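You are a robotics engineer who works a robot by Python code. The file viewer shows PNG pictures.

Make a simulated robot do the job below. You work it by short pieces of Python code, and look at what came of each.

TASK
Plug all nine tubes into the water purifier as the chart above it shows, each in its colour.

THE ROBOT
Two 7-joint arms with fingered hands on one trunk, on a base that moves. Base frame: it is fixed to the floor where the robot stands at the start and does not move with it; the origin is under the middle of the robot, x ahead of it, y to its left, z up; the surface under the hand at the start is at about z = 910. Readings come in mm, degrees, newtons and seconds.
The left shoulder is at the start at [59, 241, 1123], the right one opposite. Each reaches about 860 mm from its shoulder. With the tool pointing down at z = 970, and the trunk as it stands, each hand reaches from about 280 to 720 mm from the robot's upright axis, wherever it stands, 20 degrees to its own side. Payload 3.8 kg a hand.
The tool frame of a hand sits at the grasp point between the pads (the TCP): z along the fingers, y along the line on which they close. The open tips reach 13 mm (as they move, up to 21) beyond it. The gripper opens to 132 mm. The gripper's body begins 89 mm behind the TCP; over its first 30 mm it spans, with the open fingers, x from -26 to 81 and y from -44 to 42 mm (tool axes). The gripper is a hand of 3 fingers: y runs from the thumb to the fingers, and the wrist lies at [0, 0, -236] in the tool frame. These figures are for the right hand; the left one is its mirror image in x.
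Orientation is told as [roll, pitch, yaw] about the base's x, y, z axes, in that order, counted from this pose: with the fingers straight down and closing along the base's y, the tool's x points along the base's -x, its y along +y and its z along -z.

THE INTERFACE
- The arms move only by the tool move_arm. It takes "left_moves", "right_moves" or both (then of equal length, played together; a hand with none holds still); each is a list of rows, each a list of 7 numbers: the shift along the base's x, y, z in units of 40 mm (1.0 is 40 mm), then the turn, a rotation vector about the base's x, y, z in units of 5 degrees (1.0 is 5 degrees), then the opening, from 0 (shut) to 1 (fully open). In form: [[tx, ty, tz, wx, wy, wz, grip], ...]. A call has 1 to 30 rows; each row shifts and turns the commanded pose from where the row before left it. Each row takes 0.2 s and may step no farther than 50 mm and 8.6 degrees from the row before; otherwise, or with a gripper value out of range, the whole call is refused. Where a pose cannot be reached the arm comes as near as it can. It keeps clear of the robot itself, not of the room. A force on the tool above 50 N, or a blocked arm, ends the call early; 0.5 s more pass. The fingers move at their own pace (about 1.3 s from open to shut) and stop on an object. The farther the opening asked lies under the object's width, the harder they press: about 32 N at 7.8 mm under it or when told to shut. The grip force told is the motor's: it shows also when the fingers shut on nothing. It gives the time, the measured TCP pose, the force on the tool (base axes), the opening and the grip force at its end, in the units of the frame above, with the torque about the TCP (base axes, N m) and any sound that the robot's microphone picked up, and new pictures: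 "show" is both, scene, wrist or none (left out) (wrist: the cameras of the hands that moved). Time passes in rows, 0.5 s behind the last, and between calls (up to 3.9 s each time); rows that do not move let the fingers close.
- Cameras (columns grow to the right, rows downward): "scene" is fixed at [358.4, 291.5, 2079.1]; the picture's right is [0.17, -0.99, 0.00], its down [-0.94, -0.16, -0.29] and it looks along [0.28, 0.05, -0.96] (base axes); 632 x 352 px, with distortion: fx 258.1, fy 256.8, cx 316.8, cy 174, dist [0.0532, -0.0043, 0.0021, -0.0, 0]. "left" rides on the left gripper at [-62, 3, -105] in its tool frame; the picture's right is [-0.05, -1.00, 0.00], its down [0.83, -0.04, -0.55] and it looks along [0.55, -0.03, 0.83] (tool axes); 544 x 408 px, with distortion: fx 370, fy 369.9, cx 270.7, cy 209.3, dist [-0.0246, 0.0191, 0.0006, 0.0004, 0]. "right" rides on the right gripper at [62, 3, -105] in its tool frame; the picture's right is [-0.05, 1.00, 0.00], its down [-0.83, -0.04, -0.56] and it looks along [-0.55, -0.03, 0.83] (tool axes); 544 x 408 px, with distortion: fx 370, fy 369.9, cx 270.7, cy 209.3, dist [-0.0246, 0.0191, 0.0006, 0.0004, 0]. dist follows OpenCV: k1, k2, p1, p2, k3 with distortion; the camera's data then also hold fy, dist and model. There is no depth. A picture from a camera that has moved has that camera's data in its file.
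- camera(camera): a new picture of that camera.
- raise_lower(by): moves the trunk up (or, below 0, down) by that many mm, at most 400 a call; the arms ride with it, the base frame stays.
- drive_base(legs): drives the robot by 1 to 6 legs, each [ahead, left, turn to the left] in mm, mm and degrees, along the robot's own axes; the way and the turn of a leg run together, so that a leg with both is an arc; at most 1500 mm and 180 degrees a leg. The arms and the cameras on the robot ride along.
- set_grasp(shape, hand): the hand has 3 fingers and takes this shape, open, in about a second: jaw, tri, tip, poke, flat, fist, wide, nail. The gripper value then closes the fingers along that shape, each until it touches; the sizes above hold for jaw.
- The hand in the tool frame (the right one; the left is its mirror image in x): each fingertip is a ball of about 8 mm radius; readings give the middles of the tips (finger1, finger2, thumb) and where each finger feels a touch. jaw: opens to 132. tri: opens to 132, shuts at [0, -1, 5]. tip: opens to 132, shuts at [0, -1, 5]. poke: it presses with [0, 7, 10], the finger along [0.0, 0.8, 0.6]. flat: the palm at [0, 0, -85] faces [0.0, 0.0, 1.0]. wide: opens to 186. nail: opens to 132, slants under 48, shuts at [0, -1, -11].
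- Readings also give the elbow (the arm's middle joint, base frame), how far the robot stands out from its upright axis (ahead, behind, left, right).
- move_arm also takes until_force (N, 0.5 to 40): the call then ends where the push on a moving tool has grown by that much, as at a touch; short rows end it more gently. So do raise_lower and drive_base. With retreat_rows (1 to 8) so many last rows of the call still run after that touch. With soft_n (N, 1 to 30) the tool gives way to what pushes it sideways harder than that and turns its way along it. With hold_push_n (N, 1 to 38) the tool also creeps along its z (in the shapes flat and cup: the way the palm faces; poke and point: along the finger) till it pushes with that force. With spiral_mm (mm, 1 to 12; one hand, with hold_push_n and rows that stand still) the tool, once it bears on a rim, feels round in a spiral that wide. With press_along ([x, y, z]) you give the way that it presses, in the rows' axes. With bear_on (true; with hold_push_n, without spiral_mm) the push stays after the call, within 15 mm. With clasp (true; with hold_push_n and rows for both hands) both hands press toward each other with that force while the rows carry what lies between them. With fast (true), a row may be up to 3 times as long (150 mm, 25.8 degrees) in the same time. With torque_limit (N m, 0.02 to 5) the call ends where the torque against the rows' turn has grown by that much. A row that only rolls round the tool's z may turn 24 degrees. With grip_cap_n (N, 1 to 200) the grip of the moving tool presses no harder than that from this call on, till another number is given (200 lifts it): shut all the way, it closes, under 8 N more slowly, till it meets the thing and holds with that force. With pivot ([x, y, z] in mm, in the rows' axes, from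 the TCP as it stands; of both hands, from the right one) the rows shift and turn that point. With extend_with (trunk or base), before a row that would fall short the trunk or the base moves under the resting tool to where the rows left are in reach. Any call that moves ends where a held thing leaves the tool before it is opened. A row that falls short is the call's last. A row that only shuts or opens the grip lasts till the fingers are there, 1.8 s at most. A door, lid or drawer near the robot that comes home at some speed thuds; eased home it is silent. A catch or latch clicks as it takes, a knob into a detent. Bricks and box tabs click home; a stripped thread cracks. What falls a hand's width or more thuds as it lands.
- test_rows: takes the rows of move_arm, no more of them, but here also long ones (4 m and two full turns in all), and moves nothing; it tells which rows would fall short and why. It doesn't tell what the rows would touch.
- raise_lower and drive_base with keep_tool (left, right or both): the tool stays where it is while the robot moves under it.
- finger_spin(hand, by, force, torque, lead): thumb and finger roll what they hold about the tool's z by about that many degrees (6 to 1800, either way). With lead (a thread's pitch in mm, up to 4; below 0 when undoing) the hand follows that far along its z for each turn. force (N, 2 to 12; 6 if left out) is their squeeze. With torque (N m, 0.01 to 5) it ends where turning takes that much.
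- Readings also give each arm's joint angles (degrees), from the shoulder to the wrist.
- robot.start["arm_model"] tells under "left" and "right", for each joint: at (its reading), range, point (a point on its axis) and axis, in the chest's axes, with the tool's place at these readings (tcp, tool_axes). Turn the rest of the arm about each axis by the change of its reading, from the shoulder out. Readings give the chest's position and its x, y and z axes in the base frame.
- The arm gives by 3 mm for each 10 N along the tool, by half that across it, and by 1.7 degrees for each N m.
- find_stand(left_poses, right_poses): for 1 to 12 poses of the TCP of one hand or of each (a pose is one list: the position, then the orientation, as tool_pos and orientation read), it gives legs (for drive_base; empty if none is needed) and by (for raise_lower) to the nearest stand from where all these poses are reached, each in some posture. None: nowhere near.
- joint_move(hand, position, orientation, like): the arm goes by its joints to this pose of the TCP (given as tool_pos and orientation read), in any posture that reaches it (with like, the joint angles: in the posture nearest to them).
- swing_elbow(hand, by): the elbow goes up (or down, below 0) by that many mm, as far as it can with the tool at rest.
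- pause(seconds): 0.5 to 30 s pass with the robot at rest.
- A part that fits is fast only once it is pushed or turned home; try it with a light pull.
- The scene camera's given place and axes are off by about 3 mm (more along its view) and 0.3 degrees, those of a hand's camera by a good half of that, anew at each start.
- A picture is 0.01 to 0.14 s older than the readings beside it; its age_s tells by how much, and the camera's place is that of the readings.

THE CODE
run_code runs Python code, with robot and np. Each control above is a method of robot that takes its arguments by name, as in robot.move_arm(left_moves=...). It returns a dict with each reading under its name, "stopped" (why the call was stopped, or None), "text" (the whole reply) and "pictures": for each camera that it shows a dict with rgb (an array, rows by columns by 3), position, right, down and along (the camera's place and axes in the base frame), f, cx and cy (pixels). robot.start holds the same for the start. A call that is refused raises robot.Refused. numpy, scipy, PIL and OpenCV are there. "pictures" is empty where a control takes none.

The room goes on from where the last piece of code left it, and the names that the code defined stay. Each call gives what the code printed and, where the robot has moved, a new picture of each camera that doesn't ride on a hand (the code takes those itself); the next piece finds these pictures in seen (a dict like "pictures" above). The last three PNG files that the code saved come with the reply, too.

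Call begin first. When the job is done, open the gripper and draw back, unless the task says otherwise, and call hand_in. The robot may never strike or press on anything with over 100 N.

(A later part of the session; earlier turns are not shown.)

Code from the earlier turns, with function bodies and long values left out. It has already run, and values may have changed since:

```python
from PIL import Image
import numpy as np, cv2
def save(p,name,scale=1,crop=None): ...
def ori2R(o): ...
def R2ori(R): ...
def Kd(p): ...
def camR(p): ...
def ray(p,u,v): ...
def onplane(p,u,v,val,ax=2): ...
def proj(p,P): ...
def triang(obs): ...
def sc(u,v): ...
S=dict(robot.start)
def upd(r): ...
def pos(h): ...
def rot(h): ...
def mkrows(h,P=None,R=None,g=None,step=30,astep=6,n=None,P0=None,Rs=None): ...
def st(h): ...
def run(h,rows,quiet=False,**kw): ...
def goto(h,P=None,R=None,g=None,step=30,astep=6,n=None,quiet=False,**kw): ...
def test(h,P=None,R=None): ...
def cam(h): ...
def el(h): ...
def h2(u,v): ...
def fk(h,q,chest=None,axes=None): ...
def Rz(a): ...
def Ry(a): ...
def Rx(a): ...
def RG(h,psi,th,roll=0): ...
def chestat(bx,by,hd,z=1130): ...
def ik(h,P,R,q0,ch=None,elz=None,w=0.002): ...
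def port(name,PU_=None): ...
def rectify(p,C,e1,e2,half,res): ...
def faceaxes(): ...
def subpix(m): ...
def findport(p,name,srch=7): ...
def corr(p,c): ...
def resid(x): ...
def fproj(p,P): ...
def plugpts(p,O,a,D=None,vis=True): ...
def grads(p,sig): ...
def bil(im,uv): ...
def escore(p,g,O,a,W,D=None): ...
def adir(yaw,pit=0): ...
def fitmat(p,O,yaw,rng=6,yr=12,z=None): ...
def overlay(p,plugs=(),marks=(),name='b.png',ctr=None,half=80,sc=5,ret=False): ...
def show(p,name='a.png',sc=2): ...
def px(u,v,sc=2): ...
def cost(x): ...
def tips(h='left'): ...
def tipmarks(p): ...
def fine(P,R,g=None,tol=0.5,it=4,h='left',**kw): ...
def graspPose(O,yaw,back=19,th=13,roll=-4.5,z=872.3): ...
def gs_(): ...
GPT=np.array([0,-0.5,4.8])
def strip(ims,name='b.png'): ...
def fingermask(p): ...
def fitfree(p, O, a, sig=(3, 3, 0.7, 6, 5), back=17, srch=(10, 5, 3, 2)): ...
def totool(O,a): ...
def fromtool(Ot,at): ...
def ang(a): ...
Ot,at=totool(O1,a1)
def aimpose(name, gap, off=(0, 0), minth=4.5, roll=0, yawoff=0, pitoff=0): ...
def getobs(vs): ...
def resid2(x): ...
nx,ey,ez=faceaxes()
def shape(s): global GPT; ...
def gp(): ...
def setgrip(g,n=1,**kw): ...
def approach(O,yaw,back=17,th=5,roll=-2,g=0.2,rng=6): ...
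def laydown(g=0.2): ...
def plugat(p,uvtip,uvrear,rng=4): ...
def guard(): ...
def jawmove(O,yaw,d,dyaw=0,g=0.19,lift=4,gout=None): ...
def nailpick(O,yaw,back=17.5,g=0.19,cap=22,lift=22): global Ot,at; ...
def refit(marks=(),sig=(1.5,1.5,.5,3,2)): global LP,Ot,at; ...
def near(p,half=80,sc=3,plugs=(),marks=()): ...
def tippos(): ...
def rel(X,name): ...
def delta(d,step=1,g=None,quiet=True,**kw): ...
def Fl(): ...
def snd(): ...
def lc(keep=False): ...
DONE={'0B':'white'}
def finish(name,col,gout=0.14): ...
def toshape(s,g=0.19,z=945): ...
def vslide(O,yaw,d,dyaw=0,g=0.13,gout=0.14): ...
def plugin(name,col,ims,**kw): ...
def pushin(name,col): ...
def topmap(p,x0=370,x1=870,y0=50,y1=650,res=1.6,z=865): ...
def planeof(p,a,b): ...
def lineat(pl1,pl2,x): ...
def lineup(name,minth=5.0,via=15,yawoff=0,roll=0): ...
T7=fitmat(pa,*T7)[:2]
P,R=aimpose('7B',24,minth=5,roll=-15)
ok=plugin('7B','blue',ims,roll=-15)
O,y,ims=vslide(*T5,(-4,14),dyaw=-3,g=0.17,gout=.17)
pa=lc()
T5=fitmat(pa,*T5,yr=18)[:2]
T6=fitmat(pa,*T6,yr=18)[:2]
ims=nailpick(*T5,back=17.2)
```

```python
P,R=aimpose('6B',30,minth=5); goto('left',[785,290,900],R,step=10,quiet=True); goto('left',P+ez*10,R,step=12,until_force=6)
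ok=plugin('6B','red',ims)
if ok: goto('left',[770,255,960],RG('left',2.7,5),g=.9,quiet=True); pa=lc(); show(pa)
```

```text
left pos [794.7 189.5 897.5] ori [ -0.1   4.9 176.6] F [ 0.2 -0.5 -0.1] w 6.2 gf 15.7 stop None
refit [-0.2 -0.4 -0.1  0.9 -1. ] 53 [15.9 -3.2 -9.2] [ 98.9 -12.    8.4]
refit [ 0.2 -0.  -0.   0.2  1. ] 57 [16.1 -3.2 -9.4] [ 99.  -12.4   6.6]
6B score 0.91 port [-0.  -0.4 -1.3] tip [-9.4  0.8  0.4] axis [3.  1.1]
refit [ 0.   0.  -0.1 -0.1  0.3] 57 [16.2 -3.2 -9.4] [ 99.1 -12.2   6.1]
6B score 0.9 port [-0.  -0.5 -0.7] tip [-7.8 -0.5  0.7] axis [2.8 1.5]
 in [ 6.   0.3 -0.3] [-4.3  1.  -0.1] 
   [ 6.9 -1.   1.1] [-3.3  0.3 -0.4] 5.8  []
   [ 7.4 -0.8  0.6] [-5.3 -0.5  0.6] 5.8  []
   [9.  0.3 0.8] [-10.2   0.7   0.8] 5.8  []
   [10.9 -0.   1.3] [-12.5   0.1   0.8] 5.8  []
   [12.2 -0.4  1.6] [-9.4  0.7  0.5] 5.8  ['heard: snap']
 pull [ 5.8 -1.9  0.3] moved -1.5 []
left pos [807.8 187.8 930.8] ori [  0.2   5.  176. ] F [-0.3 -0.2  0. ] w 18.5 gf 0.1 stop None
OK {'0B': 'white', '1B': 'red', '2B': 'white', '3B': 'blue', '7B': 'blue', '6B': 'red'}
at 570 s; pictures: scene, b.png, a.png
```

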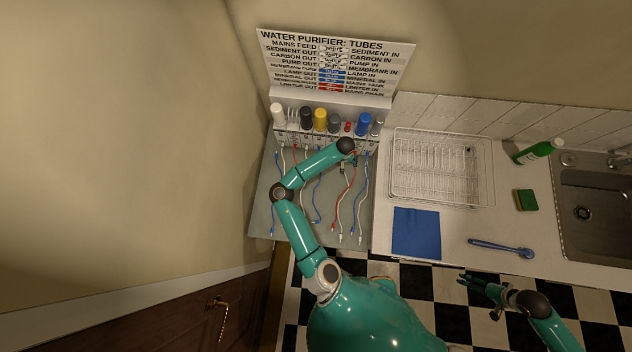

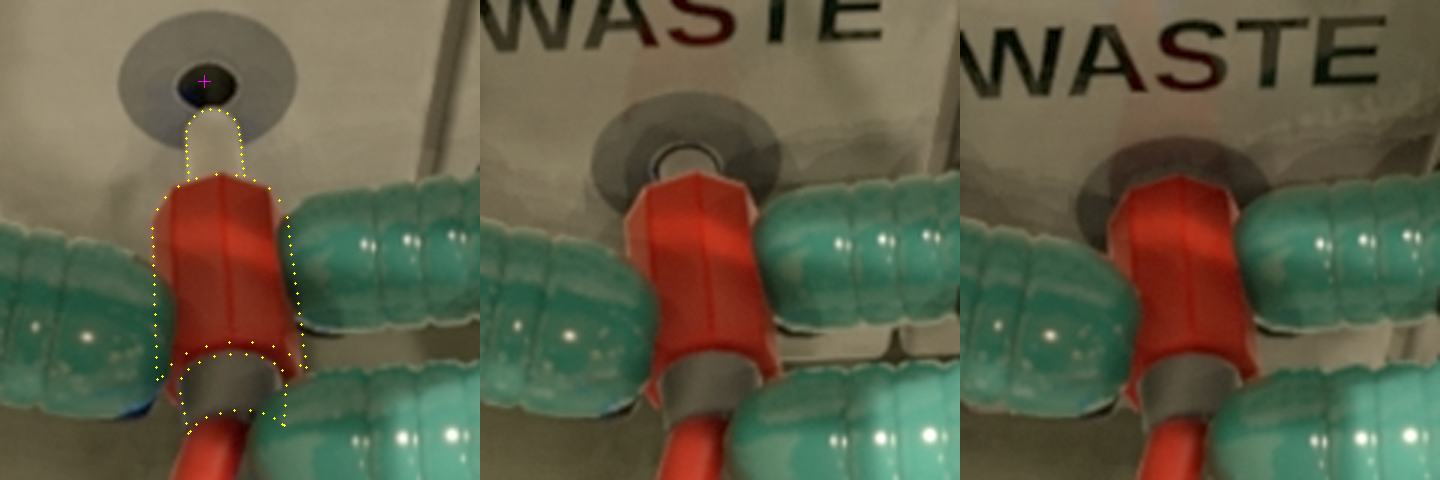

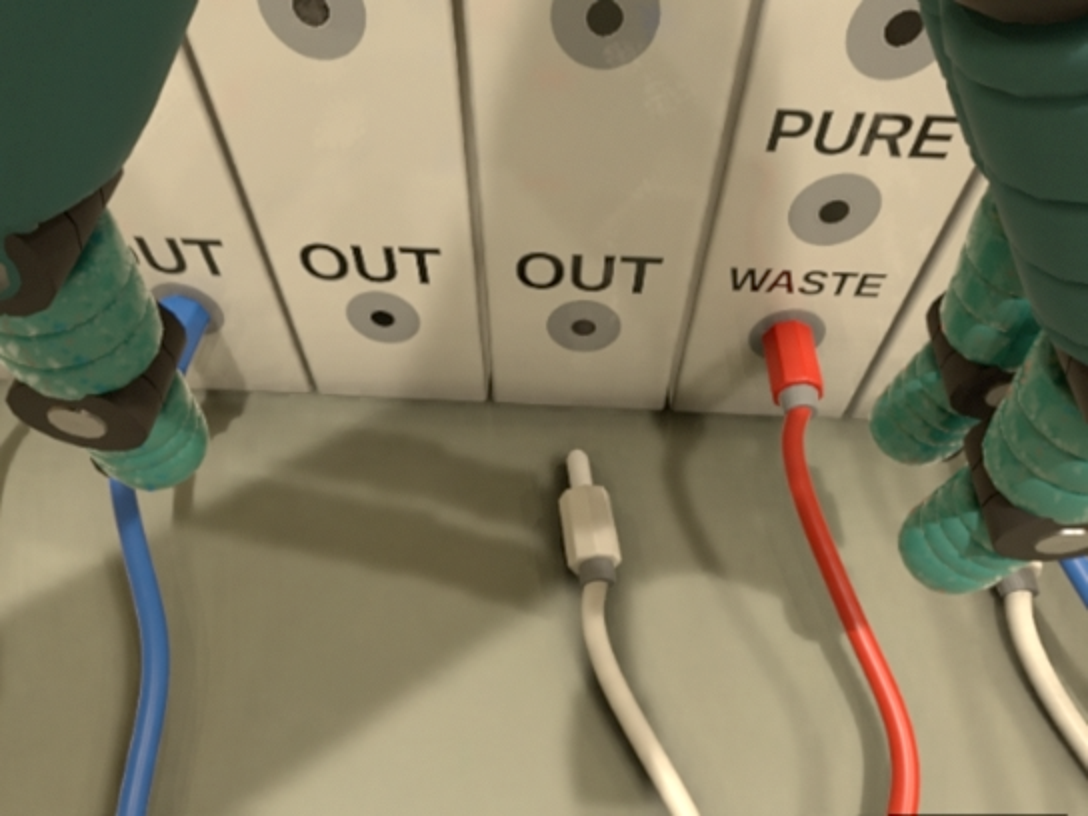

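```python
def approach(O,yaw,back=17,th=5,roll=-2,g=0.2,rng=6):
    P,R=graspPose(O,yaw,back,th,roll,z=892)
    goto('left',P+[0,0,30],R,g=g,quiet=True,step=25); goto('left',P,R,quiet=True,step=6,until_force=4)
    if S['stopped']: print('STOP high',gp(),S.get('left_touch'))
    p=lc(); O,yaw,sc_=fitmat(p,O,yaw,rng=rng); print('fit',O,round(yaw,1),round(sc_,3))
    P,R=graspPose(O,yaw,back,th,roll,z=878); goto('left',P,R,quiet=True,step=4,until_force=3)
    p=lc(); O,yaw,sc_=fitmat(p,O,yaw,rng=2,yr=6); print('fit',O,round(yaw,1),round(sc_,3))
    im=near(p,plugs=[(O,adir(yaw))])
    P,R=graspPose(O,yaw,back,th,roll,z=875); goto('left',P,R,quiet=True,step=2,until_force=3)
    P,R=graspPose(O,yaw,back,th,roll,z=863); goto('left',P,R,step=1,until_force=2,quiet=True); print('gp',gp(),S['left_force'],S.get('left_touch'))
    return O,yaw,im
T6=plugat(pa,(576,449),(598,580))
toshape('jaw',0.16)
O,y,ims=vslide(*T6,(-3,30),dyaw=-10,g=0.16,gout=.17); T6=(O,y)
toshape('nail',.19); pa=lc(); T6=fitmat(pa,*T6,yr=18)[:2]; print(T6)
ims=nailpick(*T6,back=17.2)
if ims: strip(ims,'a.png'); ok=plugin('4B','white',ims)
```

```text
plug [814.3 247.8 868.2] 12.4 0.265 len 44.0
fit [813.5 248.  868.2] 12.7 0.294
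fit [815.  246.4 868.2] 12.5 0.316
gp [795.5 244.1 870.3] [-0.3, -0.5, 0.3] [[-8.4, 4.6, -10.2], [11.8, 4.5, -10.2], [0.5, -8.4, -10.7]]
left pos [793.7 274.2 875.6] ori [   2.    5. -177.] F [-0.8 -0.2 -0.4] w 8.1 gf 4.0 stop None
(array([812.3, 278. , 868.2]), np.float64(16.191588006375405))
fit [811.5 278.3 868.2] 15.9 0.291
fit [813.4 278.9 868.2] 16.1 0.283
gp [797.3 273.1 868.6] [0.1, 1.1, 0.2] [[-16.4, 15.8, -2.9], None, None]
closed [-1.8  0.7 -0.   2.   0.6] 56 [ 14.7  -2.  -10. ] [99.6 -3.6  7.7]
left pos [798.5 272.1 878.2] ori [   2.2    5.  -163.8] F [-0.5 -0.3 -0.6] w 7.9 gf 21.7 stop None
  tips [[-11.3, 10.2, -12.1], [12.2, 12.2, -10.9], [-0.5, -14.5, -14.1]] touch [[-11.4, 3.9, -10.4], [10.9, 5.8, -10.2], [0.1, -7.7, -12.2]] T [-0.01, 0.0, 0.03]
refit [-0.4 -0.1  0.   0.5  0.6] 54 [ 14.4  -2.  -10.2] [99.7 -4.5  6.6]
refit [-0.1 -0.1  0.   0.2  0.1] 48 [ 14.3  -2.  -10.3] [99.7 -4.9  6.4]
refit [-0.1  0.   0.  -0.1 -0.4] 56 [ 14.2  -2.  -10.2] [99.6 -4.7  7.1]
4B score 0.92 port [ 0.   0.  -0.2] tip [-9.5 -0.7  1. ] axis [2.8 1. ]
refit [ 0.   0.   0.  -0.1 -0.1] 55 [ 14.2  -2.  -10.2] [99.6 -4.5  7.3]
4B score 0.93 port [-0.   0.6  1.4] tip [-9.   0.3  1.8] axis [2.7 0.9]
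 in [ 5.   0.8 -0. ] [-3.5 -0.2  1.2] 
   [5.5 1.1 0.3] [-4.5 -1.3  1.1] 8.0  []
   [ 8.2 -0.5 -0.2] [-5.7 -0.7  0.8] 8.0  []
   [8.5 0.7 0.8] [-7.7 -2.   1.8] 8.0  []
   [8.4 0.8 0.8] [-9.8 -2.8  1.5] 8.0  []
   [9.9 0.3 1.3] [-14.7  -1.7   2.5] 8.1  []
   [12.6 -0.5  0.7] [-13.4  -1.4   2.1] 8.1  []
   [12.9 -0.4  0.8] [-16.   -0.7   1.7] 8.1  ['heard: snap']
 pull [-0.4 -3.1  0.9] moved -0.6 []
PULL TEST FAILED
FAILED {'0B': 'white', '1B': 'red', '2B': 'white', '3B': 'blue', '7B': 'blue', '6B': 'red'}
at 621 s; pictures: scene, a.png, b.png
```

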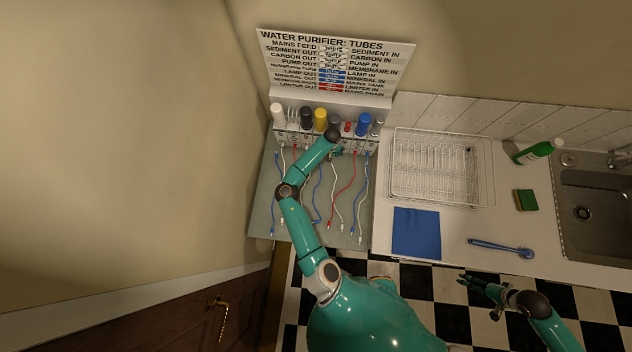

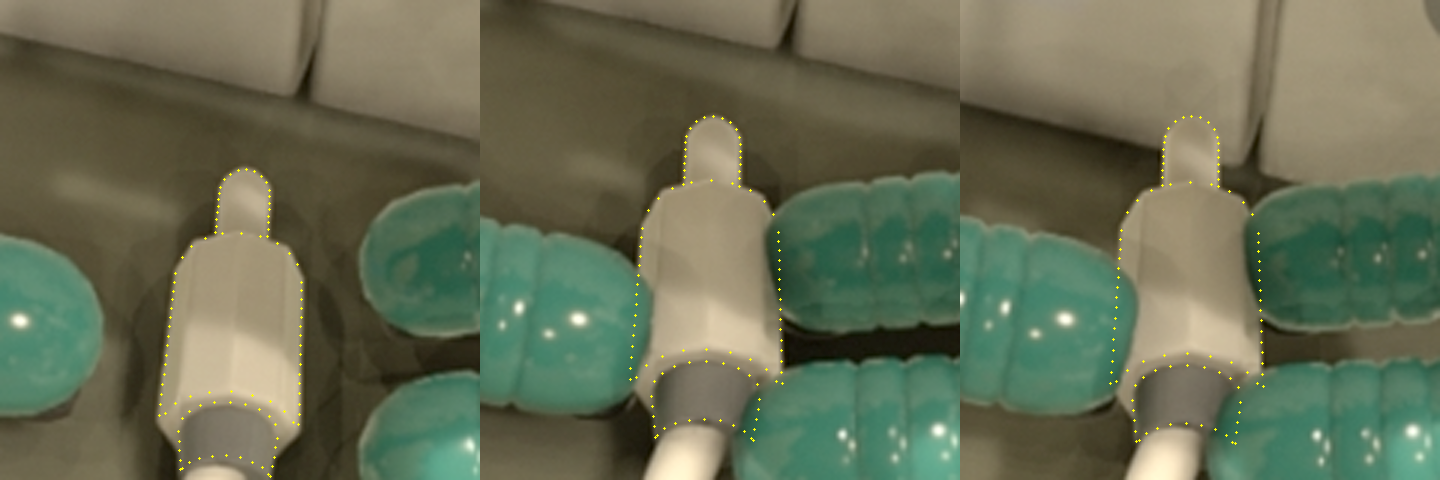

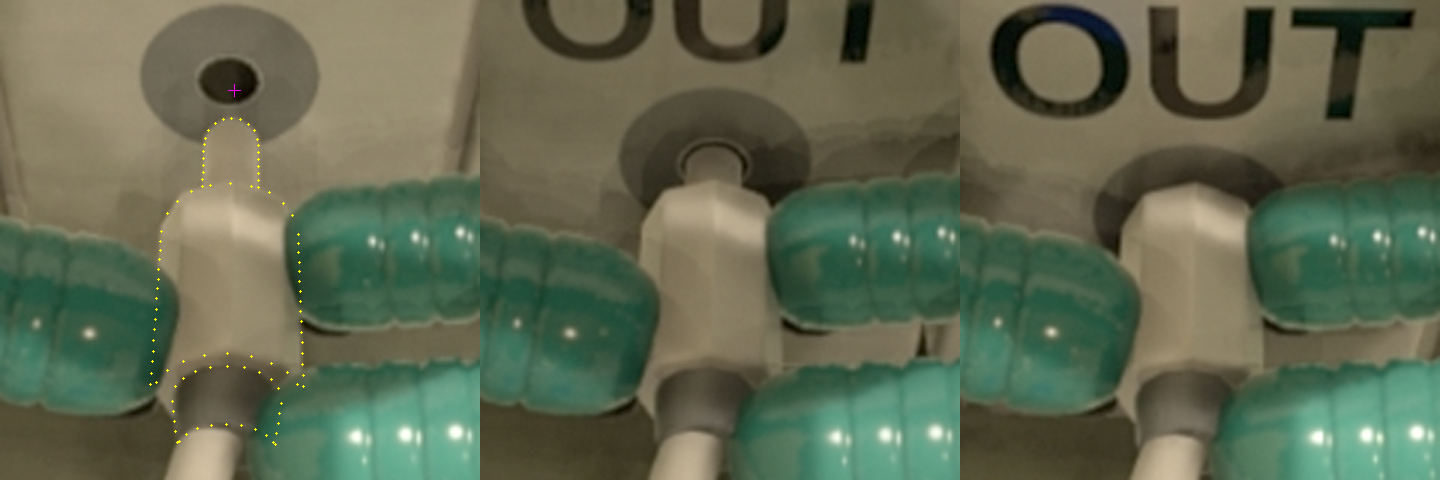

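```python
def finish(name,col,gout=0.14,first=True):
    x0=rel(tippos(),name)[0]
    for i in range(14):
        delta(-nx*(1.5 if Fl()[0]<-4 else 1.0),step=.75)
        if Fl()[0]>3.5: break
    print(' pull',Fl(),'moved',round(rel(tippos(),name)[0]-x0,1),snd())
    if Fl()[0]<3.5 or rel(tippos(),name)[0]-x0<-3.5: print('PULL TEST FAILED'); return False
    delta(nx*1.2); setgrip(gout,2)
    delta(-nx*4+ez*6,step=3,until_force=6); delta(-nx*25+ez*35,step=10); st('left'); DONE[name]=col
    return True
ok=finish('4B','white'); print(ok)
goto('left',[770,340,1000],RG('left',2.7,10),g=1,quiet=True); setgrip(1); pa=lc(); show(pa)
def seated(p,names):
    for n in names:
        O1,a1,x,w=fitfree(p,port(n),nx,sig=(3,.7,.3,1,.5)); print(n,x,round(w))
seated(pa,['2B','3B','4B'])
```

```text
pull [ 5.8 -2.3  2.3] moved -0.3 []
left pos [805.1 310.7 929.3] ori [   0.2    5.1 -179.8] F [ 0.  -0.2  0. ] w 18.1 gf 0.0 stop None
True
2B [-0.7 -0.5 -0.1 -0.1 -0. ] 77
3B [-1.4 -0.3 -0.  -0.1 -0. ] 86
4B [-1.3 -0.1 -0.   0.3  0. ] 83
at 628 s; pictures: scene, a.png
```

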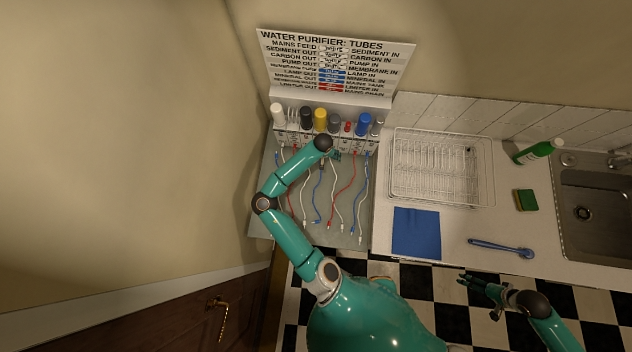

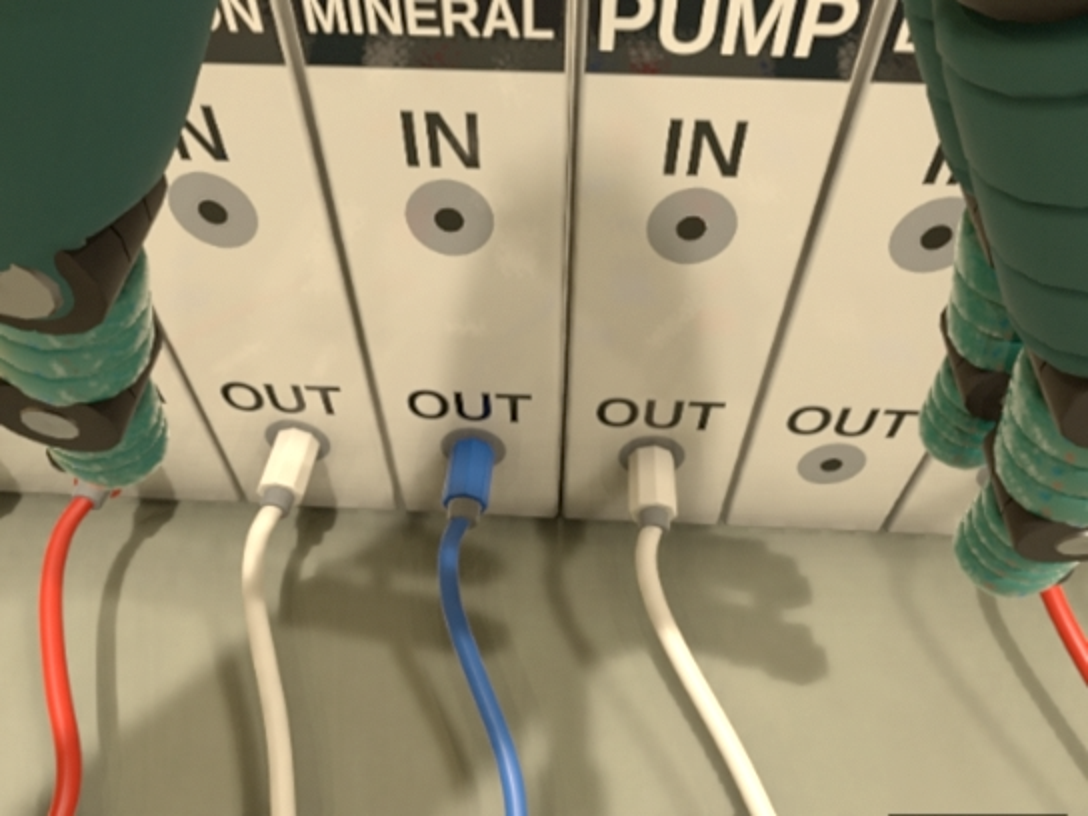

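```python
def driveto(x,y,hd,keep=None,tol=8):
    for i in range(2):
        bx,by,bh=S['robot x, y, heading']; d=np.array([x-bx,y-by,0]); dh=hd-bh
        if np.linalg.norm(d)<tol and abs(dh)<1.5: break
        l=Rz(-(bh+dh/2))@d; kw={'keep_tool':keep} if keep else {}
        r=upd(robot.drive_base(legs=[[float(l[0]),float(l[1]),float(dh)]],**kw))
        if r['stopped']: print('DRIVE',r['stopped']); break
    print('base',S['robot x, y, heading'],'elbow',S['left_elbow']); guard()
SA=(30,-70,-5); SB=(120,55,-22)
goto('left',[680,250,1080],RG('left',-45,5),g=.3); el('left')
driveto(*SA); st('left'); el('left')
goto('left',[480,60,1100],RG('left',-120,5)); el('left')
Image.fromarray(topmap(cam('scene'))).save('a.png')
```

```text
left pos [ 679.7  252.2 1079. ] ori [ -0.2   5.2 135.1] F [ 0.  -0.3  0.4] w 43.8 gf 0.1 stop None
  elbow [500.6, 489.5, 1201.1] joints [84.2, 95.2, -35.7, 104.6, -74.1, 105.8, 103.5] out [478.0, 280.0, 598.0, 598.0] chest [150.8, 54.6, 1126.4] [129.4, 57.3, -21.9]
base [33.9, -64.8, -4.9] elbow [263.5, 448.2, 1201.8]
left pos [ 505.1  275.1 1078.3] ori [  0.    5.1 152.1] F [0.3 0.6 0.2] w 39.8 gf 0.0 stop None
  elbow [263.5, 448.2, 1201.8] joints [84.3, 95.1, -35.8, 104.5, -74.1, 105.8, 103.7] out [478.0, 280.0, 598.0, 599.0] chest [55.0, -66.9, 1126.0] [33.9, -64.8, -4.9]
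left pos [ 478.5   62.4 1098.7] ori [-0.1  5.  59.9] F [-0.5 -0.4  0.3] w 39.8 gf 0.0 stop None
  elbow [379.0, 334.1, 1236.7] joints [112.1, 68.3, -57.6, 105.3, -65.9, 104.6, 43.5] out [509.0, 280.0, 500.0, 598.0] chest [53.5, -66.1, 1133.1] [33.8, -65.0, -4.9]
at 636 s; pictures: scene, a.png
```

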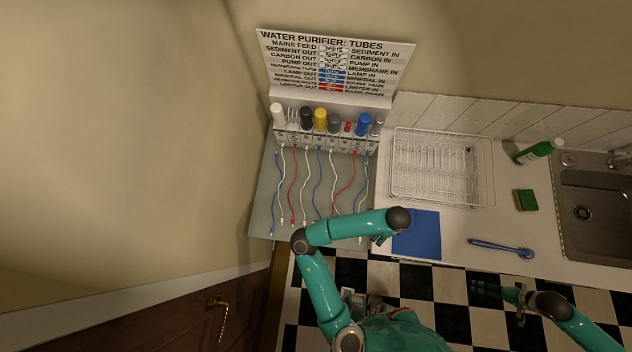

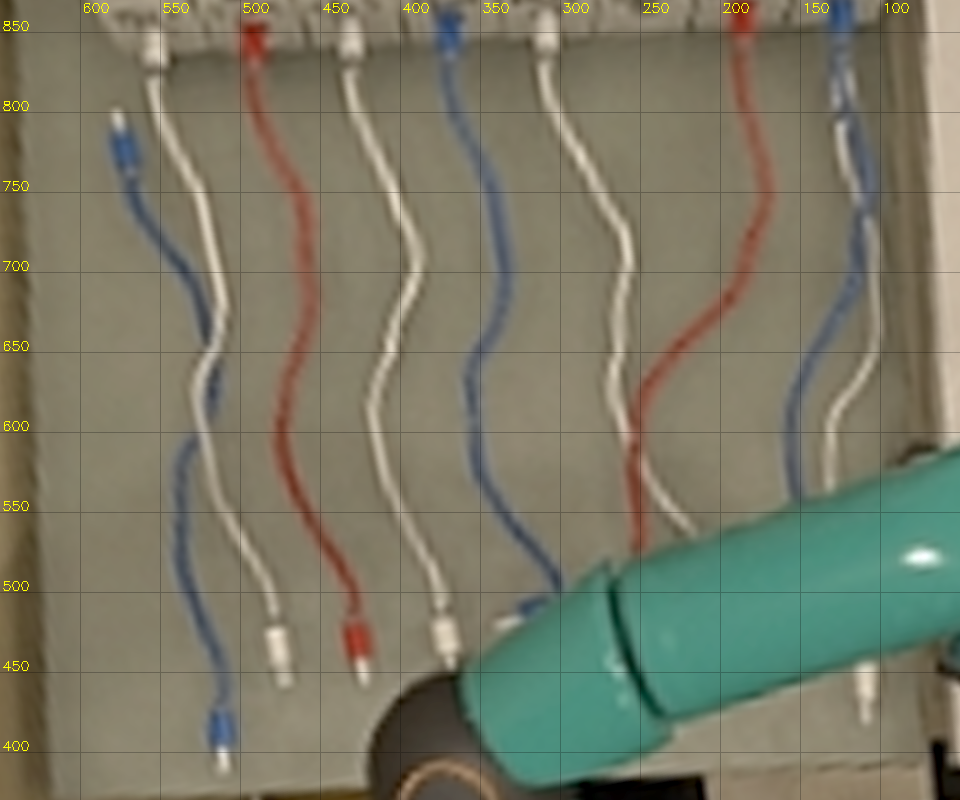

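```python
goto('left',[500,250,1020],RG('left',-150,5),g=.9); el('left')
goto('left',[490,425,965],RG('left',-177,5)); el('left'); guard()
toshape('jaw',1); pa=lc(); show(pa)
```

```text
left pos [ 500.6  248.8 1023.4] ori [-0.4  5.  29.9] F [0.3 0.2 0.2] w 118.8 gf 0.2 stop None
  elbow [282.7, 438.8, 1201.4] joints [89.9, 91.2, -53.2, 104.4, -71.8, 101.0, -16.5] out [522.0, 280.0, 591.0, 598.0] chest [53.1, -66.0, 1133.1] [33.8, -65.0, -4.9]
left pos [488.4 427.3 964. ] ori [0.3 5.3 2.9] F [-0.4  0.  -0.5] w 118.8 gf 0.1 stop None
  elbow [213.7, 466.8, 1212.0] joints [73.2, 104.8, -56.1, 91.3, -74.2, 91.3, -74.0] out [510.0, 280.0, 612.0, 599.0] chest [53.3, -66.2, 1133.1] [33.8, -65.0, -4.9]
at 641 s; pictures: scene, a.png
```

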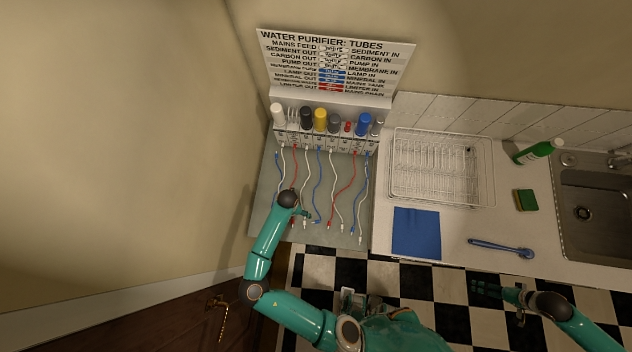

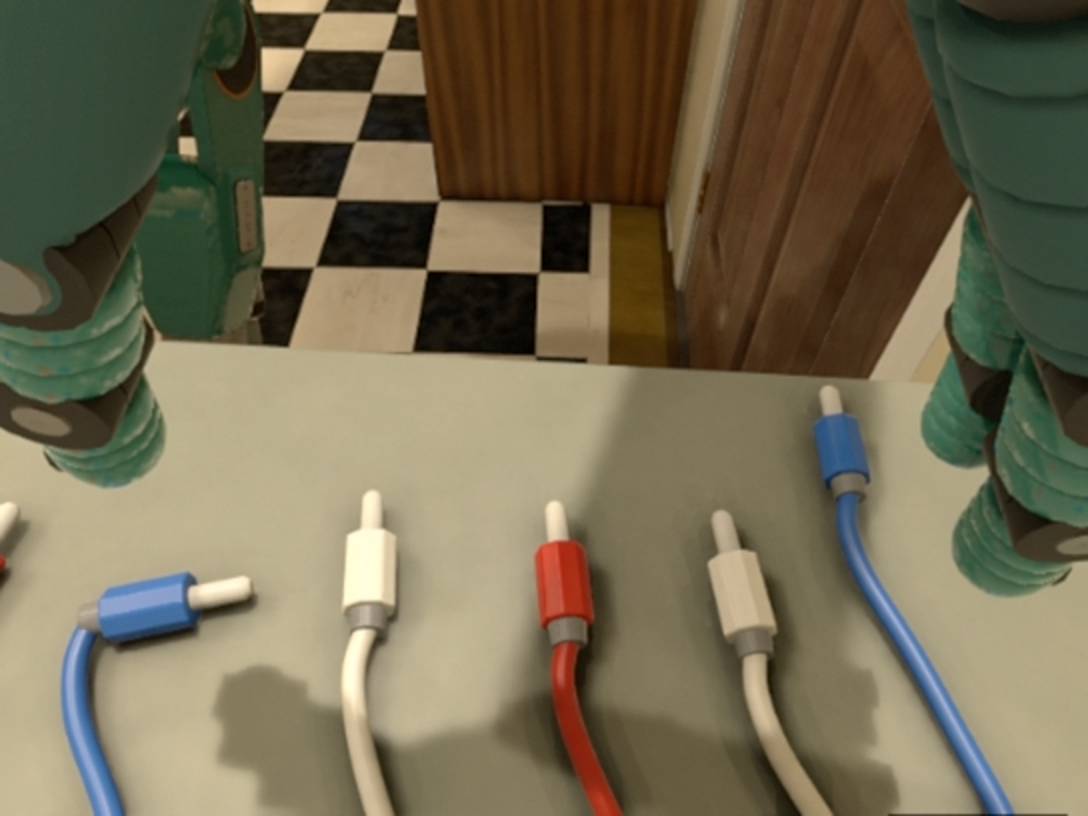

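```python
N3=plugat(pa,(373,490),(367,630)); N2=plugat(pa,(554,501),(569,645)); N1=plugat(pa,(720,510),(756,656)); N0=plugat(pa,(827,386),(850,497)); N4=plugat(pa,(253,588),(82,617))
setgrip(.15)
O,y,ims=vslide(*N1,(0,24),g=0.15,gout=.15); N1=(O,y)
O,y,ims=vslide(*N2,(-2,10),g=0.17,gout=.17); N2=(O,y)
toshape('nail',.6); pa=lc(); show(pa); N2=fitmat(pa,*N2,yr=18)[:2]; N1=fitmat(pa,*N1,yr=18)[:2]; print(N1,N2); setgrip(.17)
ims=nailpick(*N2,back=17.8,g=.17); el('left')
if ims: strip(ims)
```

```text
plug [460.7 372.9 868.2] -167.0 0.213 len 44.4
plug [458.1 428.1 868.2] -168.6 0.223 len 44.7
plug [455.4 478.2 868.2] -169.1 0.26 len 44.7
plug [401.7 515.  868.2] -178.1 0.206 len 44.9
plug [484.6 328.  868.2] 110.4 0.228 len 45.1
fit [456.6 479.  868.2] -168.7 0.234
fit [455.5 478.  868.2] -168.9 0.252
gp [472.8 480.8 871.4] [0.1, 0.6, 1.7] [None, None, [-4.7, -20.6, 13.7]]
left pos [473.1 504.9 876.2] ori [ 2.1  5.  11.3] F [-0.2 -0.6  0.2] w 6.5 gf 4.0 stop None
fit [459.6 427.5 868.2] -168.7 0.21
fit [456.7 427.3 868.2] -168.9 0.213
gp [474.4 431.7 870.4] [0.1, 0.5, 0.6] [None, None, [-4.7, -21.9, 13.2]]
left pos [472.4 441.7 876.3] ori [ 2.1  5.  11.5] F [ 0.9 -0.8  2.6] w 7.9 gf 4.2 stop None
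(array([453.9, 501.5, 868.2]), np.float64(-165.23218873894564)) (array([455.6, 439.2, 868.2]), np.float64(-168.86782842433723))
fit [456.5 438.8 868.2] -168.8 0.217
fit [457.1 438.9 868.2] -168.8 0.221
gp [474.3 442.8 869.1] [-1.0, -0.3, 1.0] [None, None, [-1.9, -19.2, -3.1]]
closed [ 1.5  0.4  0.   4.2 -0.3] 60 [18.2 -2.4 -9.7] [99.3 -8.   8.8]
left pos [474.3 443.8 878.9] ori [ 2.4  5.  11.1] F [ 0.1 -0.4  0.5] w 6.0 gf 21.6 stop None
  tips [[-11.9, 8.5, -10.7], [11.8, 11.0, -9.5], [-0.6, -12.7, -12.9]] touch [[-6.6, 5.9, -11.4], [10.8, 6.1, -9.8], [0.9, -6.5, -11.5]] T [-0.01, -0.03, 0.01]
refit [-0.  -0.2 -0.1  2.2  0.1] 55 [18.2 -2.8 -9.6] [ 98.9 -11.7   8.5]
  elbow [209.8, 472.3, 1196.3] joints [59.3, 103.9, -55.7, 93.4, -77.0, 78.2, -66.7] out [493.0, 280.0, 620.0, 599.0] chest [53.2, -66.2, 1133.1] [33.8, -65.0, -4.9]
at 686 s; pictures: scene, a.png, b.png
```

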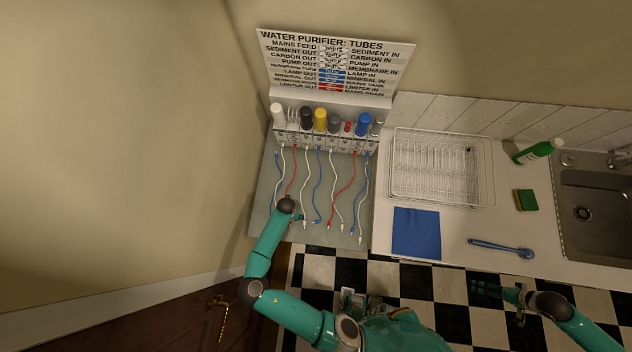

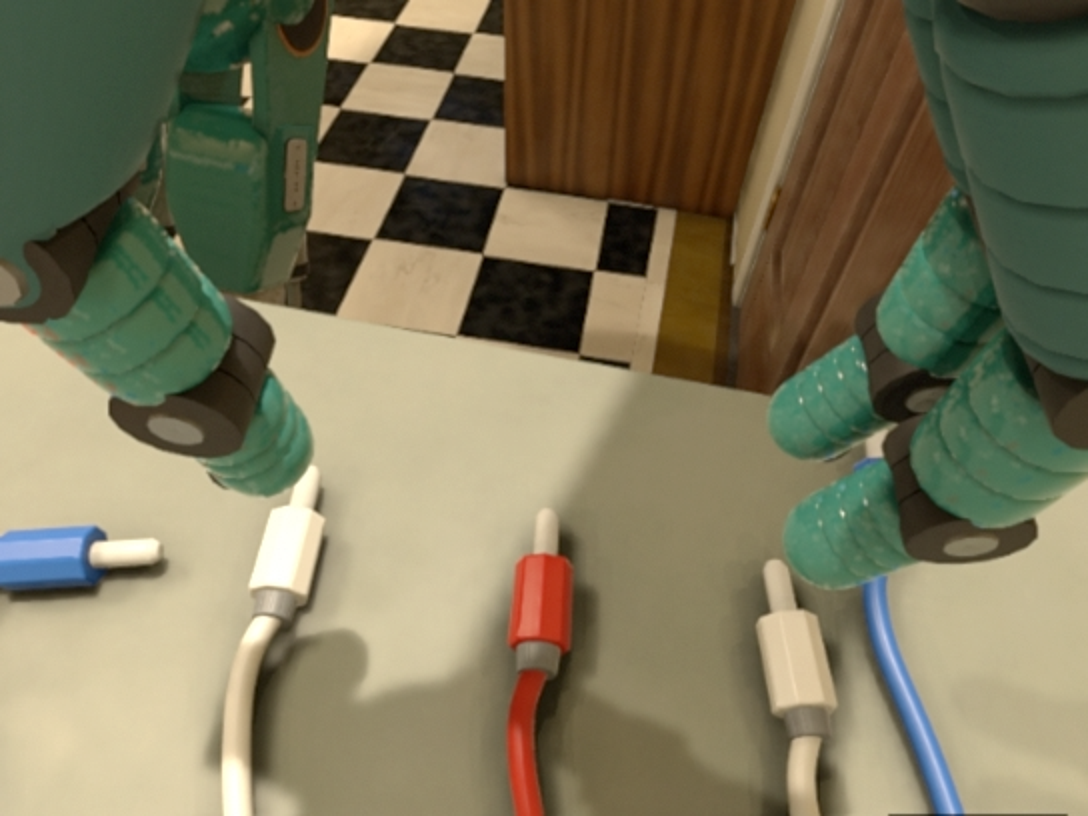

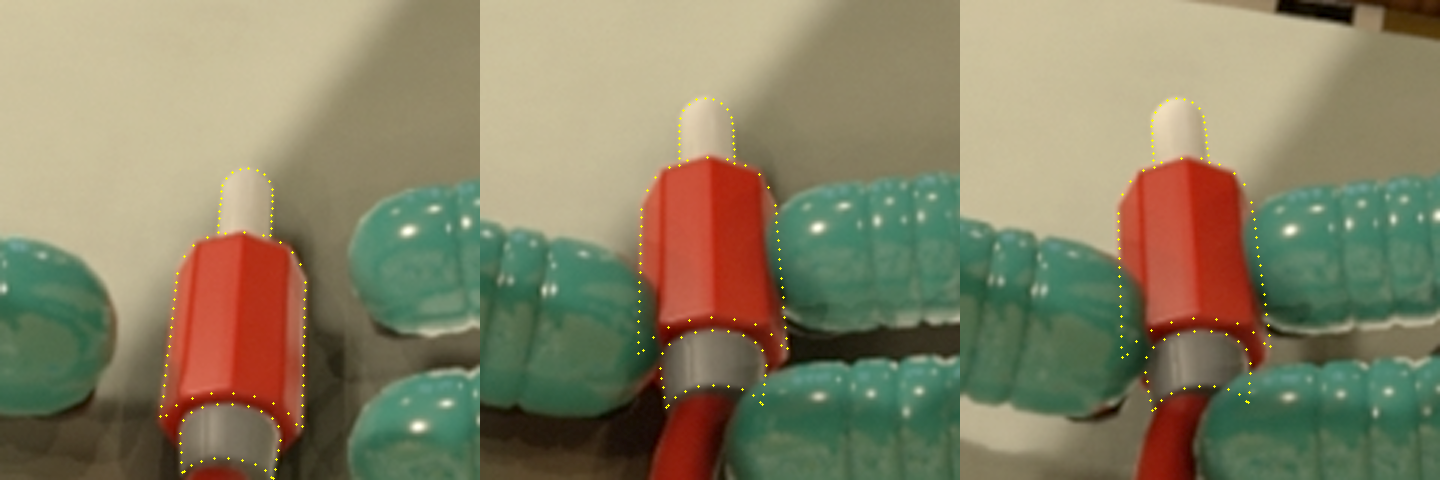

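```python
def carry(wps,step=14,astep=7,uf=5):
    for x,y,z,psi in wps:
        R=RG('left',psi,5,0); goto('left',np.array([x,y,z])-R@GPT,R,step=step,astep=astep,until_force=uf,quiet=True)
        print(' at',gp(),'F',S['left_force'],'w',S['left_gripper_width'],'gf',S['left_gripper_force'],'j',np.array(S['left_joint angles'])[4:],'el',S['left_elbow'],S['stopped'] or '',[l for l in S['text'].split('\n') if 'reach' in l]); guard()
        if S['stopped']: return False
    return True
SB2=(122,-15,-12)
ok=carry([(515,415,950,-140),(570,340,980,-95),(650,280,980,-45)])
Image.fromarray(topmap(cam('scene'))).save('a.png')
if ok: driveto(*SB2,keep='left'); st('left'); strip([refit()])
```

```text
at [514.9 414.6 949.7] F [-0.5, 0.1, 0.1] w 5.7 gf 22.1 j [-74.7  88.3 -37.3] el [228.9, 466.3, 1189.6]  []
 at [569.9 339.7 980.6] F [-0.4, -0.7, 0.6] w 5.7 gf 22.0 j [-79.4  94.3  17.2] el [282.7, 442.4, 1169.5]  []
 at [650.4 281.3 980.7] F [0.2, 0.2, -0.6] w 5.6 gf 22.2 j [-88.2  94.3  69.4] el [351.2, 386.7, 1158.2]  []
base [118.5, -14.5, -12.2] elbow [400.0, 475.2, 1196.2]
left pos [650.1 280.1 969.6] ori [  0.2   5.1 134.9] F [-0.1  0.1 -0.5] w 5.6 gf 22.4 stop None
refit [ 0.1  0.1 -0.1  0.7  0.5] 57 [18.3 -3.1 -9.7] [ 98.9 -12.9   7.6]
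at 701 s; pictures: scene, a.png, b.png
```

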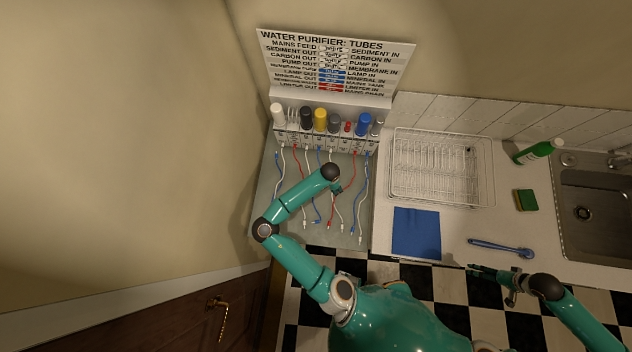

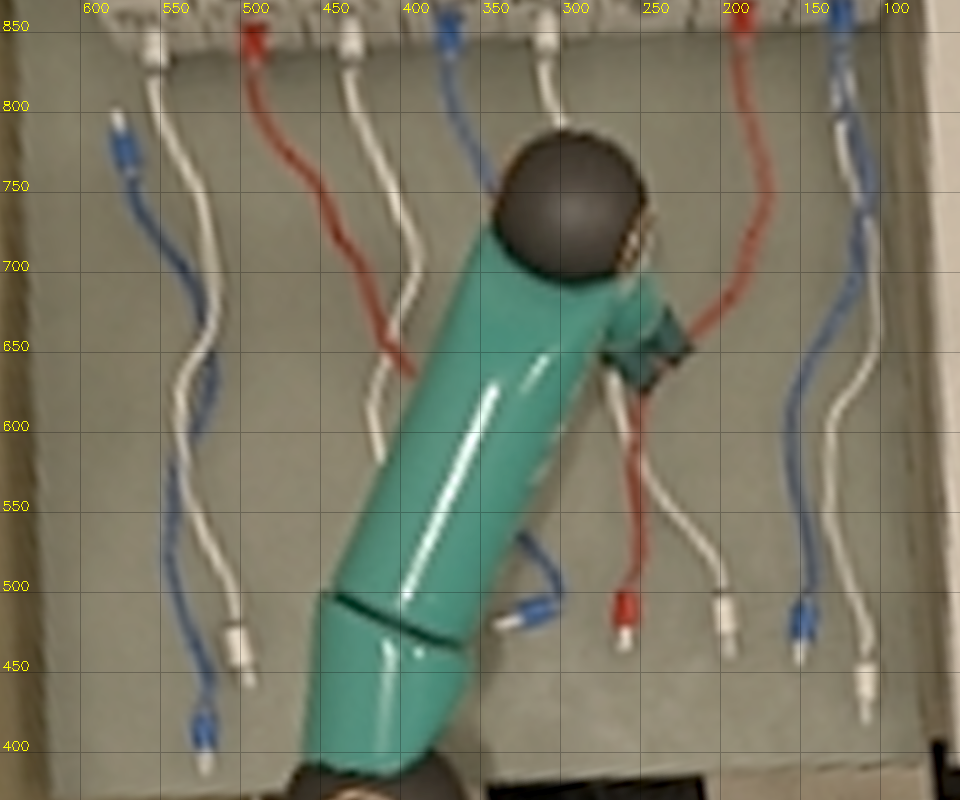

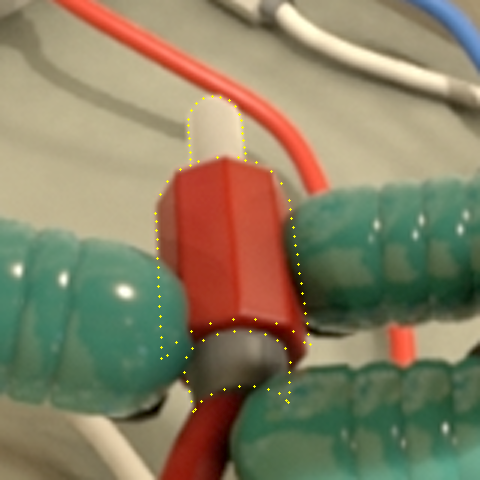

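```python
ok=carry([(740,255,960,-15),(795,249,935,-4)])
if ok: ok=plugin('5B','red',[refit()],via=8)
if ok: goto('left',[730,330,1020],RG('left',-10,5),g=1,quiet=True); setgrip(1); pa=lc(); show(pa)
```

```text
at [738.3 254.6 958.7] F [-0.7, 0.3, 0.8] w 5.6 gf 22.0 j [-89.5  91.  114.3] el [470.6, 424.6, 1152.7]  []
 at [796.  249.5 934.4] F [0.4, 0.0, 0.7] w 5.6 gf 22.2 j [-94.6  90.6 117. ] el [508.3, 379.6, 1135.8]  []
refit [ 0.1  0.  -0.1  0.4 -0.1] 58 [18.3 -3.2 -9.6] [ 98.8 -13.6   7.8]
refit [-0.2 -0.2 -0.1  0.5  0.4] 53 [18.1 -3.2 -9.6] [ 98.7 -14.5   7.1]
refit [ 0.2  0.  -0.1 -0.1 -0.2] 53 [18.3 -3.2 -9.5] [ 98.7 -14.4   7.5]
5B score 0.86 port [-0.  -0.5 -0.1] tip [-9.4 -1.   0.1] axis [2.6 0.9]
 in [ 6.8 -0.4  0.6] [-4.3  0.   0.9] 
   [ 6.9  0.1 -0.3] [-6.5 -0.3  1.4] 5.5  []
   [ 7.3  0.3 -0.4] [-9.3 -0.8  2. ] 5.5  []
   [ 8.8 -0.8  0.1] [-13.4   1.2   3.7] 5.5  []
   [11.5 -0.5  0.5] [-15.8  -0.3   2.6] 5.6  []
   [13.6 -0.1  0.8] [-11.1   0.7   1.9] 5.5  ['heard: snap']
 pull [ 5.9 -1.9  1.8] moved -0.8 []
left pos [803.2 248.5 929.8] ori [  0.    5.3 174.5] F [-0.1 -0.6  0.3] w 18.4 gf 0.1 stop None
OK {'0B': 'white', '1B': 'red', '2B': 'white', '3B': 'blue', '7B': 'blue', '6B': 'red', '4B': 'white', '5B': 'red'}
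at 726 s; pictures: scene, b.png, a.png
```

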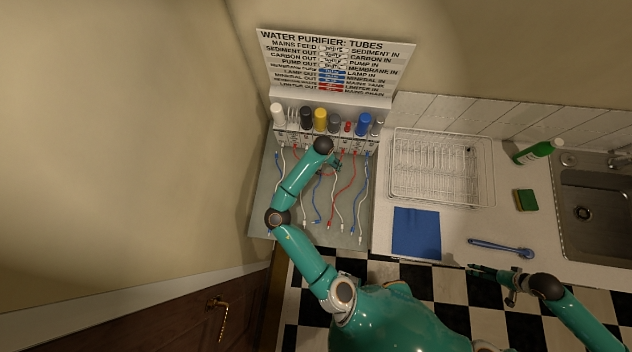

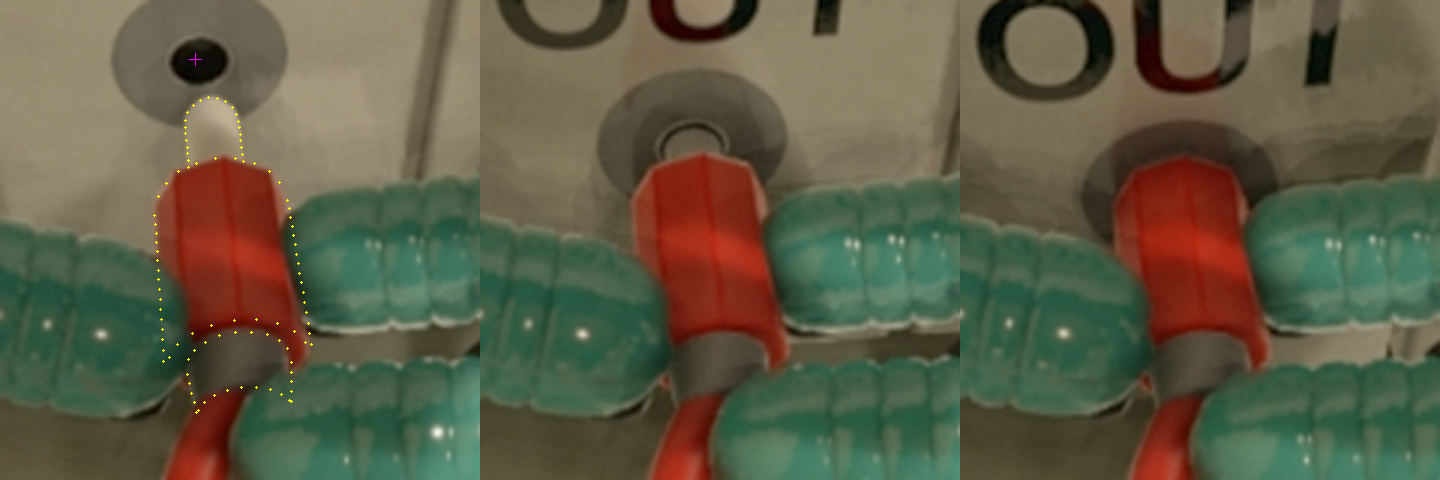

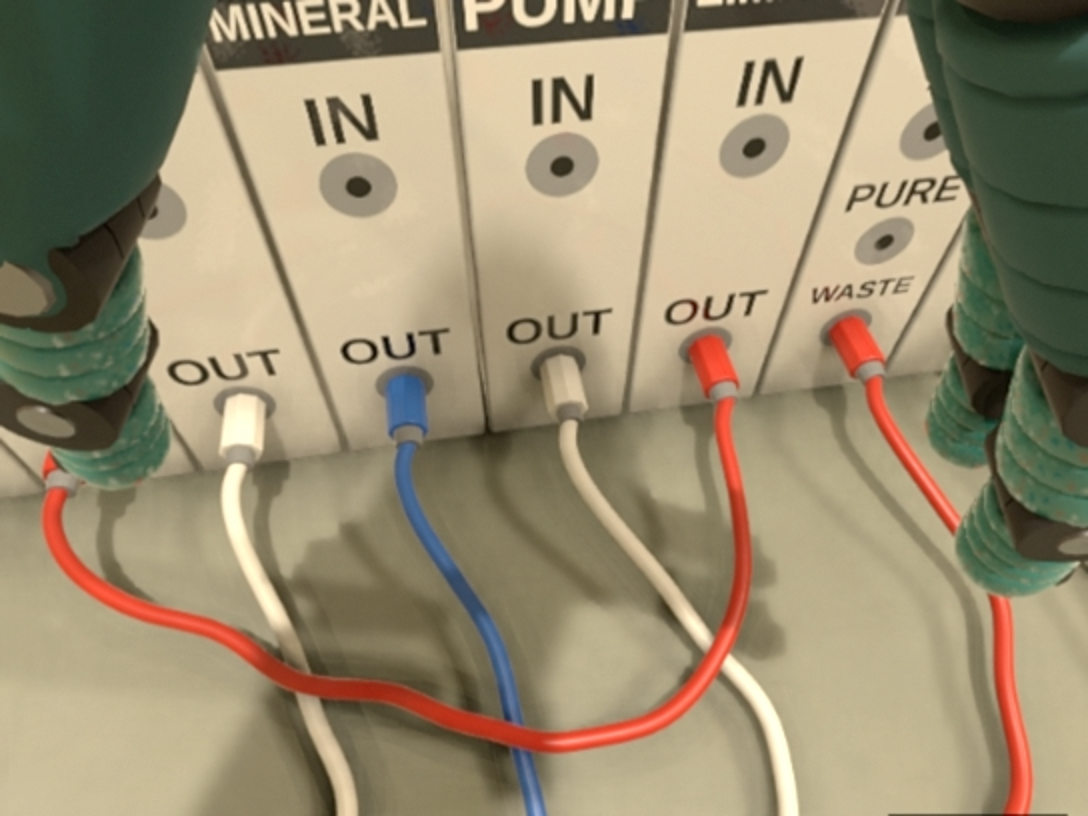

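```python
goto('left',[660,250,1080],RG('left',-60,5),g=.3,quiet=True)
driveto(*SA)
goto('left',[500,200,1150],RG('left',-90,5)); el('left')
q=np.array(S['left_joint angles']); q2=q.copy(); q2[4]+=180; q2[5]*=-1; q2[6]+=-180 if q[6]>0 else 180
print(q2)
for t in np.linspace(0,1,9):
    T,Rt,pts,_=fk('left',q+(q2-q)*t); print(round(t,2),T,Rt[:,2]*100)
```

```text
base [30.6, -69.6, -5.0] elbow [292.1, 428.7, 1199.1]
left pos [ 499.5  201.6 1148.2] ori [ 0.   5.  90.1] F [-0.4  0.  -0.6] w 39.2 gf 0.1 stop None
  elbow [305.2, 400.3, 1247.4] joints [114.7, 86.7, -58.9, 97.2, -64.4, 111.5, 50.2] out [520.0, 280.0, 560.0, 598.0] chest [53.6, -72.7, 1129.7] [30.4, -69.8, -5.0]
[ 114.7   86.7  -58.9   97.2  115.6 -111.5 -129.8]
0.0 [ 498.8  199.9 1149.2] [ -0.1  -8.6 -99.6]
0.12 [ 496.4   66.8 1204.9] [ -1.1 -64.9 -76. ]
0.25 [ 504.6   -8.2 1324.3] [  2.3 -96.7 -25.5]
0.38 [ 555.2   -2.3 1441.2] [ 23.7 -94.1  23.9]
0.5 [ 640.    59.5 1485.3] [ 59.6 -68.   42.6]
0.62 [ 711.9  128.  1429.7] [ 90.1 -39.   19.1]
0.75 [ 716.7  168.1 1308.8] [ 92.1 -22.1 -32.1]
0.88 [ 634.4  181.5 1194.8] [ 57.3 -16.4 -80.3]
1.0 [ 498.8  199.9 1149.1] [ -0.1  -8.6 -99.6]
at 733 s; pictures: scene
```

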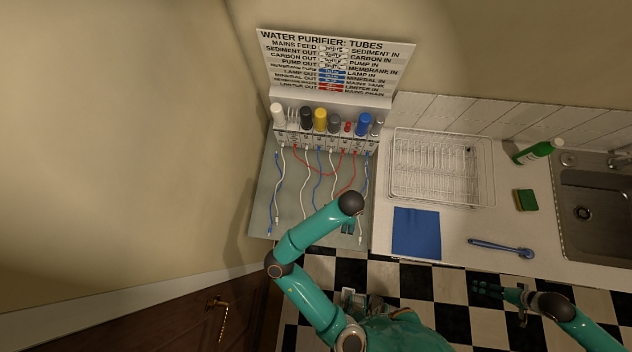

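```python
def jmove(q):
    T,Rt,_,_=fk('left',q)
    r=upd(robot.joint_move(hand='left',position=T.tolist(),orientation=R2ori(Rt).tolist(),like=[float(x) for x in q])); print(r['stopped'],np.array(S['left_joint angles']),pos('left'))
def flip(j7=None):
    q=np.array(S['left_joint angles']); q2=q.copy(); q2[4]+=180 if q[4]<0 else -180; q2[5]*=-1; q2[6]=j7
    for t in (.3,.7,1): jmove(q+(q2-q)*t)
flip(80); st('left'); el('left')
```

```text
None [119.3  87.4 -64.4  97.2  -7.6  44.5  57.3] [ 519.2  -15.6 1374.8]
None [115.8  87.2 -60.9  97.4  62.  -43.5  71.5] [ 727.2  158.  1355.3]
None [ 116.8   87.3  -61.9   97.2  116.1 -110.5   79.4] [ 499.5  200.5 1147.6]
left pos [ 499.5  200.5 1147.6] ori [ -2.6  -4.3 -60.1] F [-0.5 -0.1  0.5] w 39.2 gf 0.1 stop None
  elbow [302.0, 402.8, 1250.6] joints [116.8, 87.3, -61.9, 97.2, 116.1, -110.5, 79.4] out [517.0, 280.0, 561.0, 598.0] chest [55.9, -71.0, 1128.7] [30.4, -69.8, -5.0]
at 740 s; pictures: scene
```

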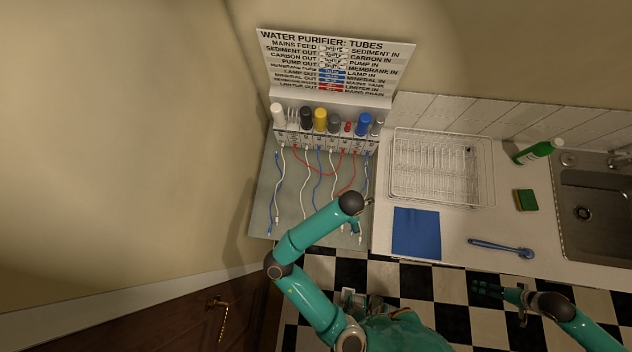

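```python
goto('left',[500,290,965],RG('left',120,5),g=.6); el('left'); toshape('jaw',1)
pa=lc(); show(pa); N4=fitmat(pa,*N4)[:2]; print(N4)
Image.fromarray(topmap(pa,400,620,200,460,res=3.5,z=866)).save('b.png')
```

```text
left pos [499.9 292.2 964.7] ori [  0.    5.2 -60.2] F [-0.3  0.  -0.1] w 78.9 gf 0.0 stop None
  elbow [264.4, 441.2, 1210.7] joints [97.3, 96.6, -72.9, 108.1, 101.1, -91.5, 69.3] out [510.0, 280.0, 602.0, 598.0] chest [55.2, -70.7, 1127.1] [30.4, -69.7, -5.0]
(array([483.1, 327.4, 868.2]), np.float64(110.08737216245991))
at 743 s; pictures: scene, a.png, b.png
```

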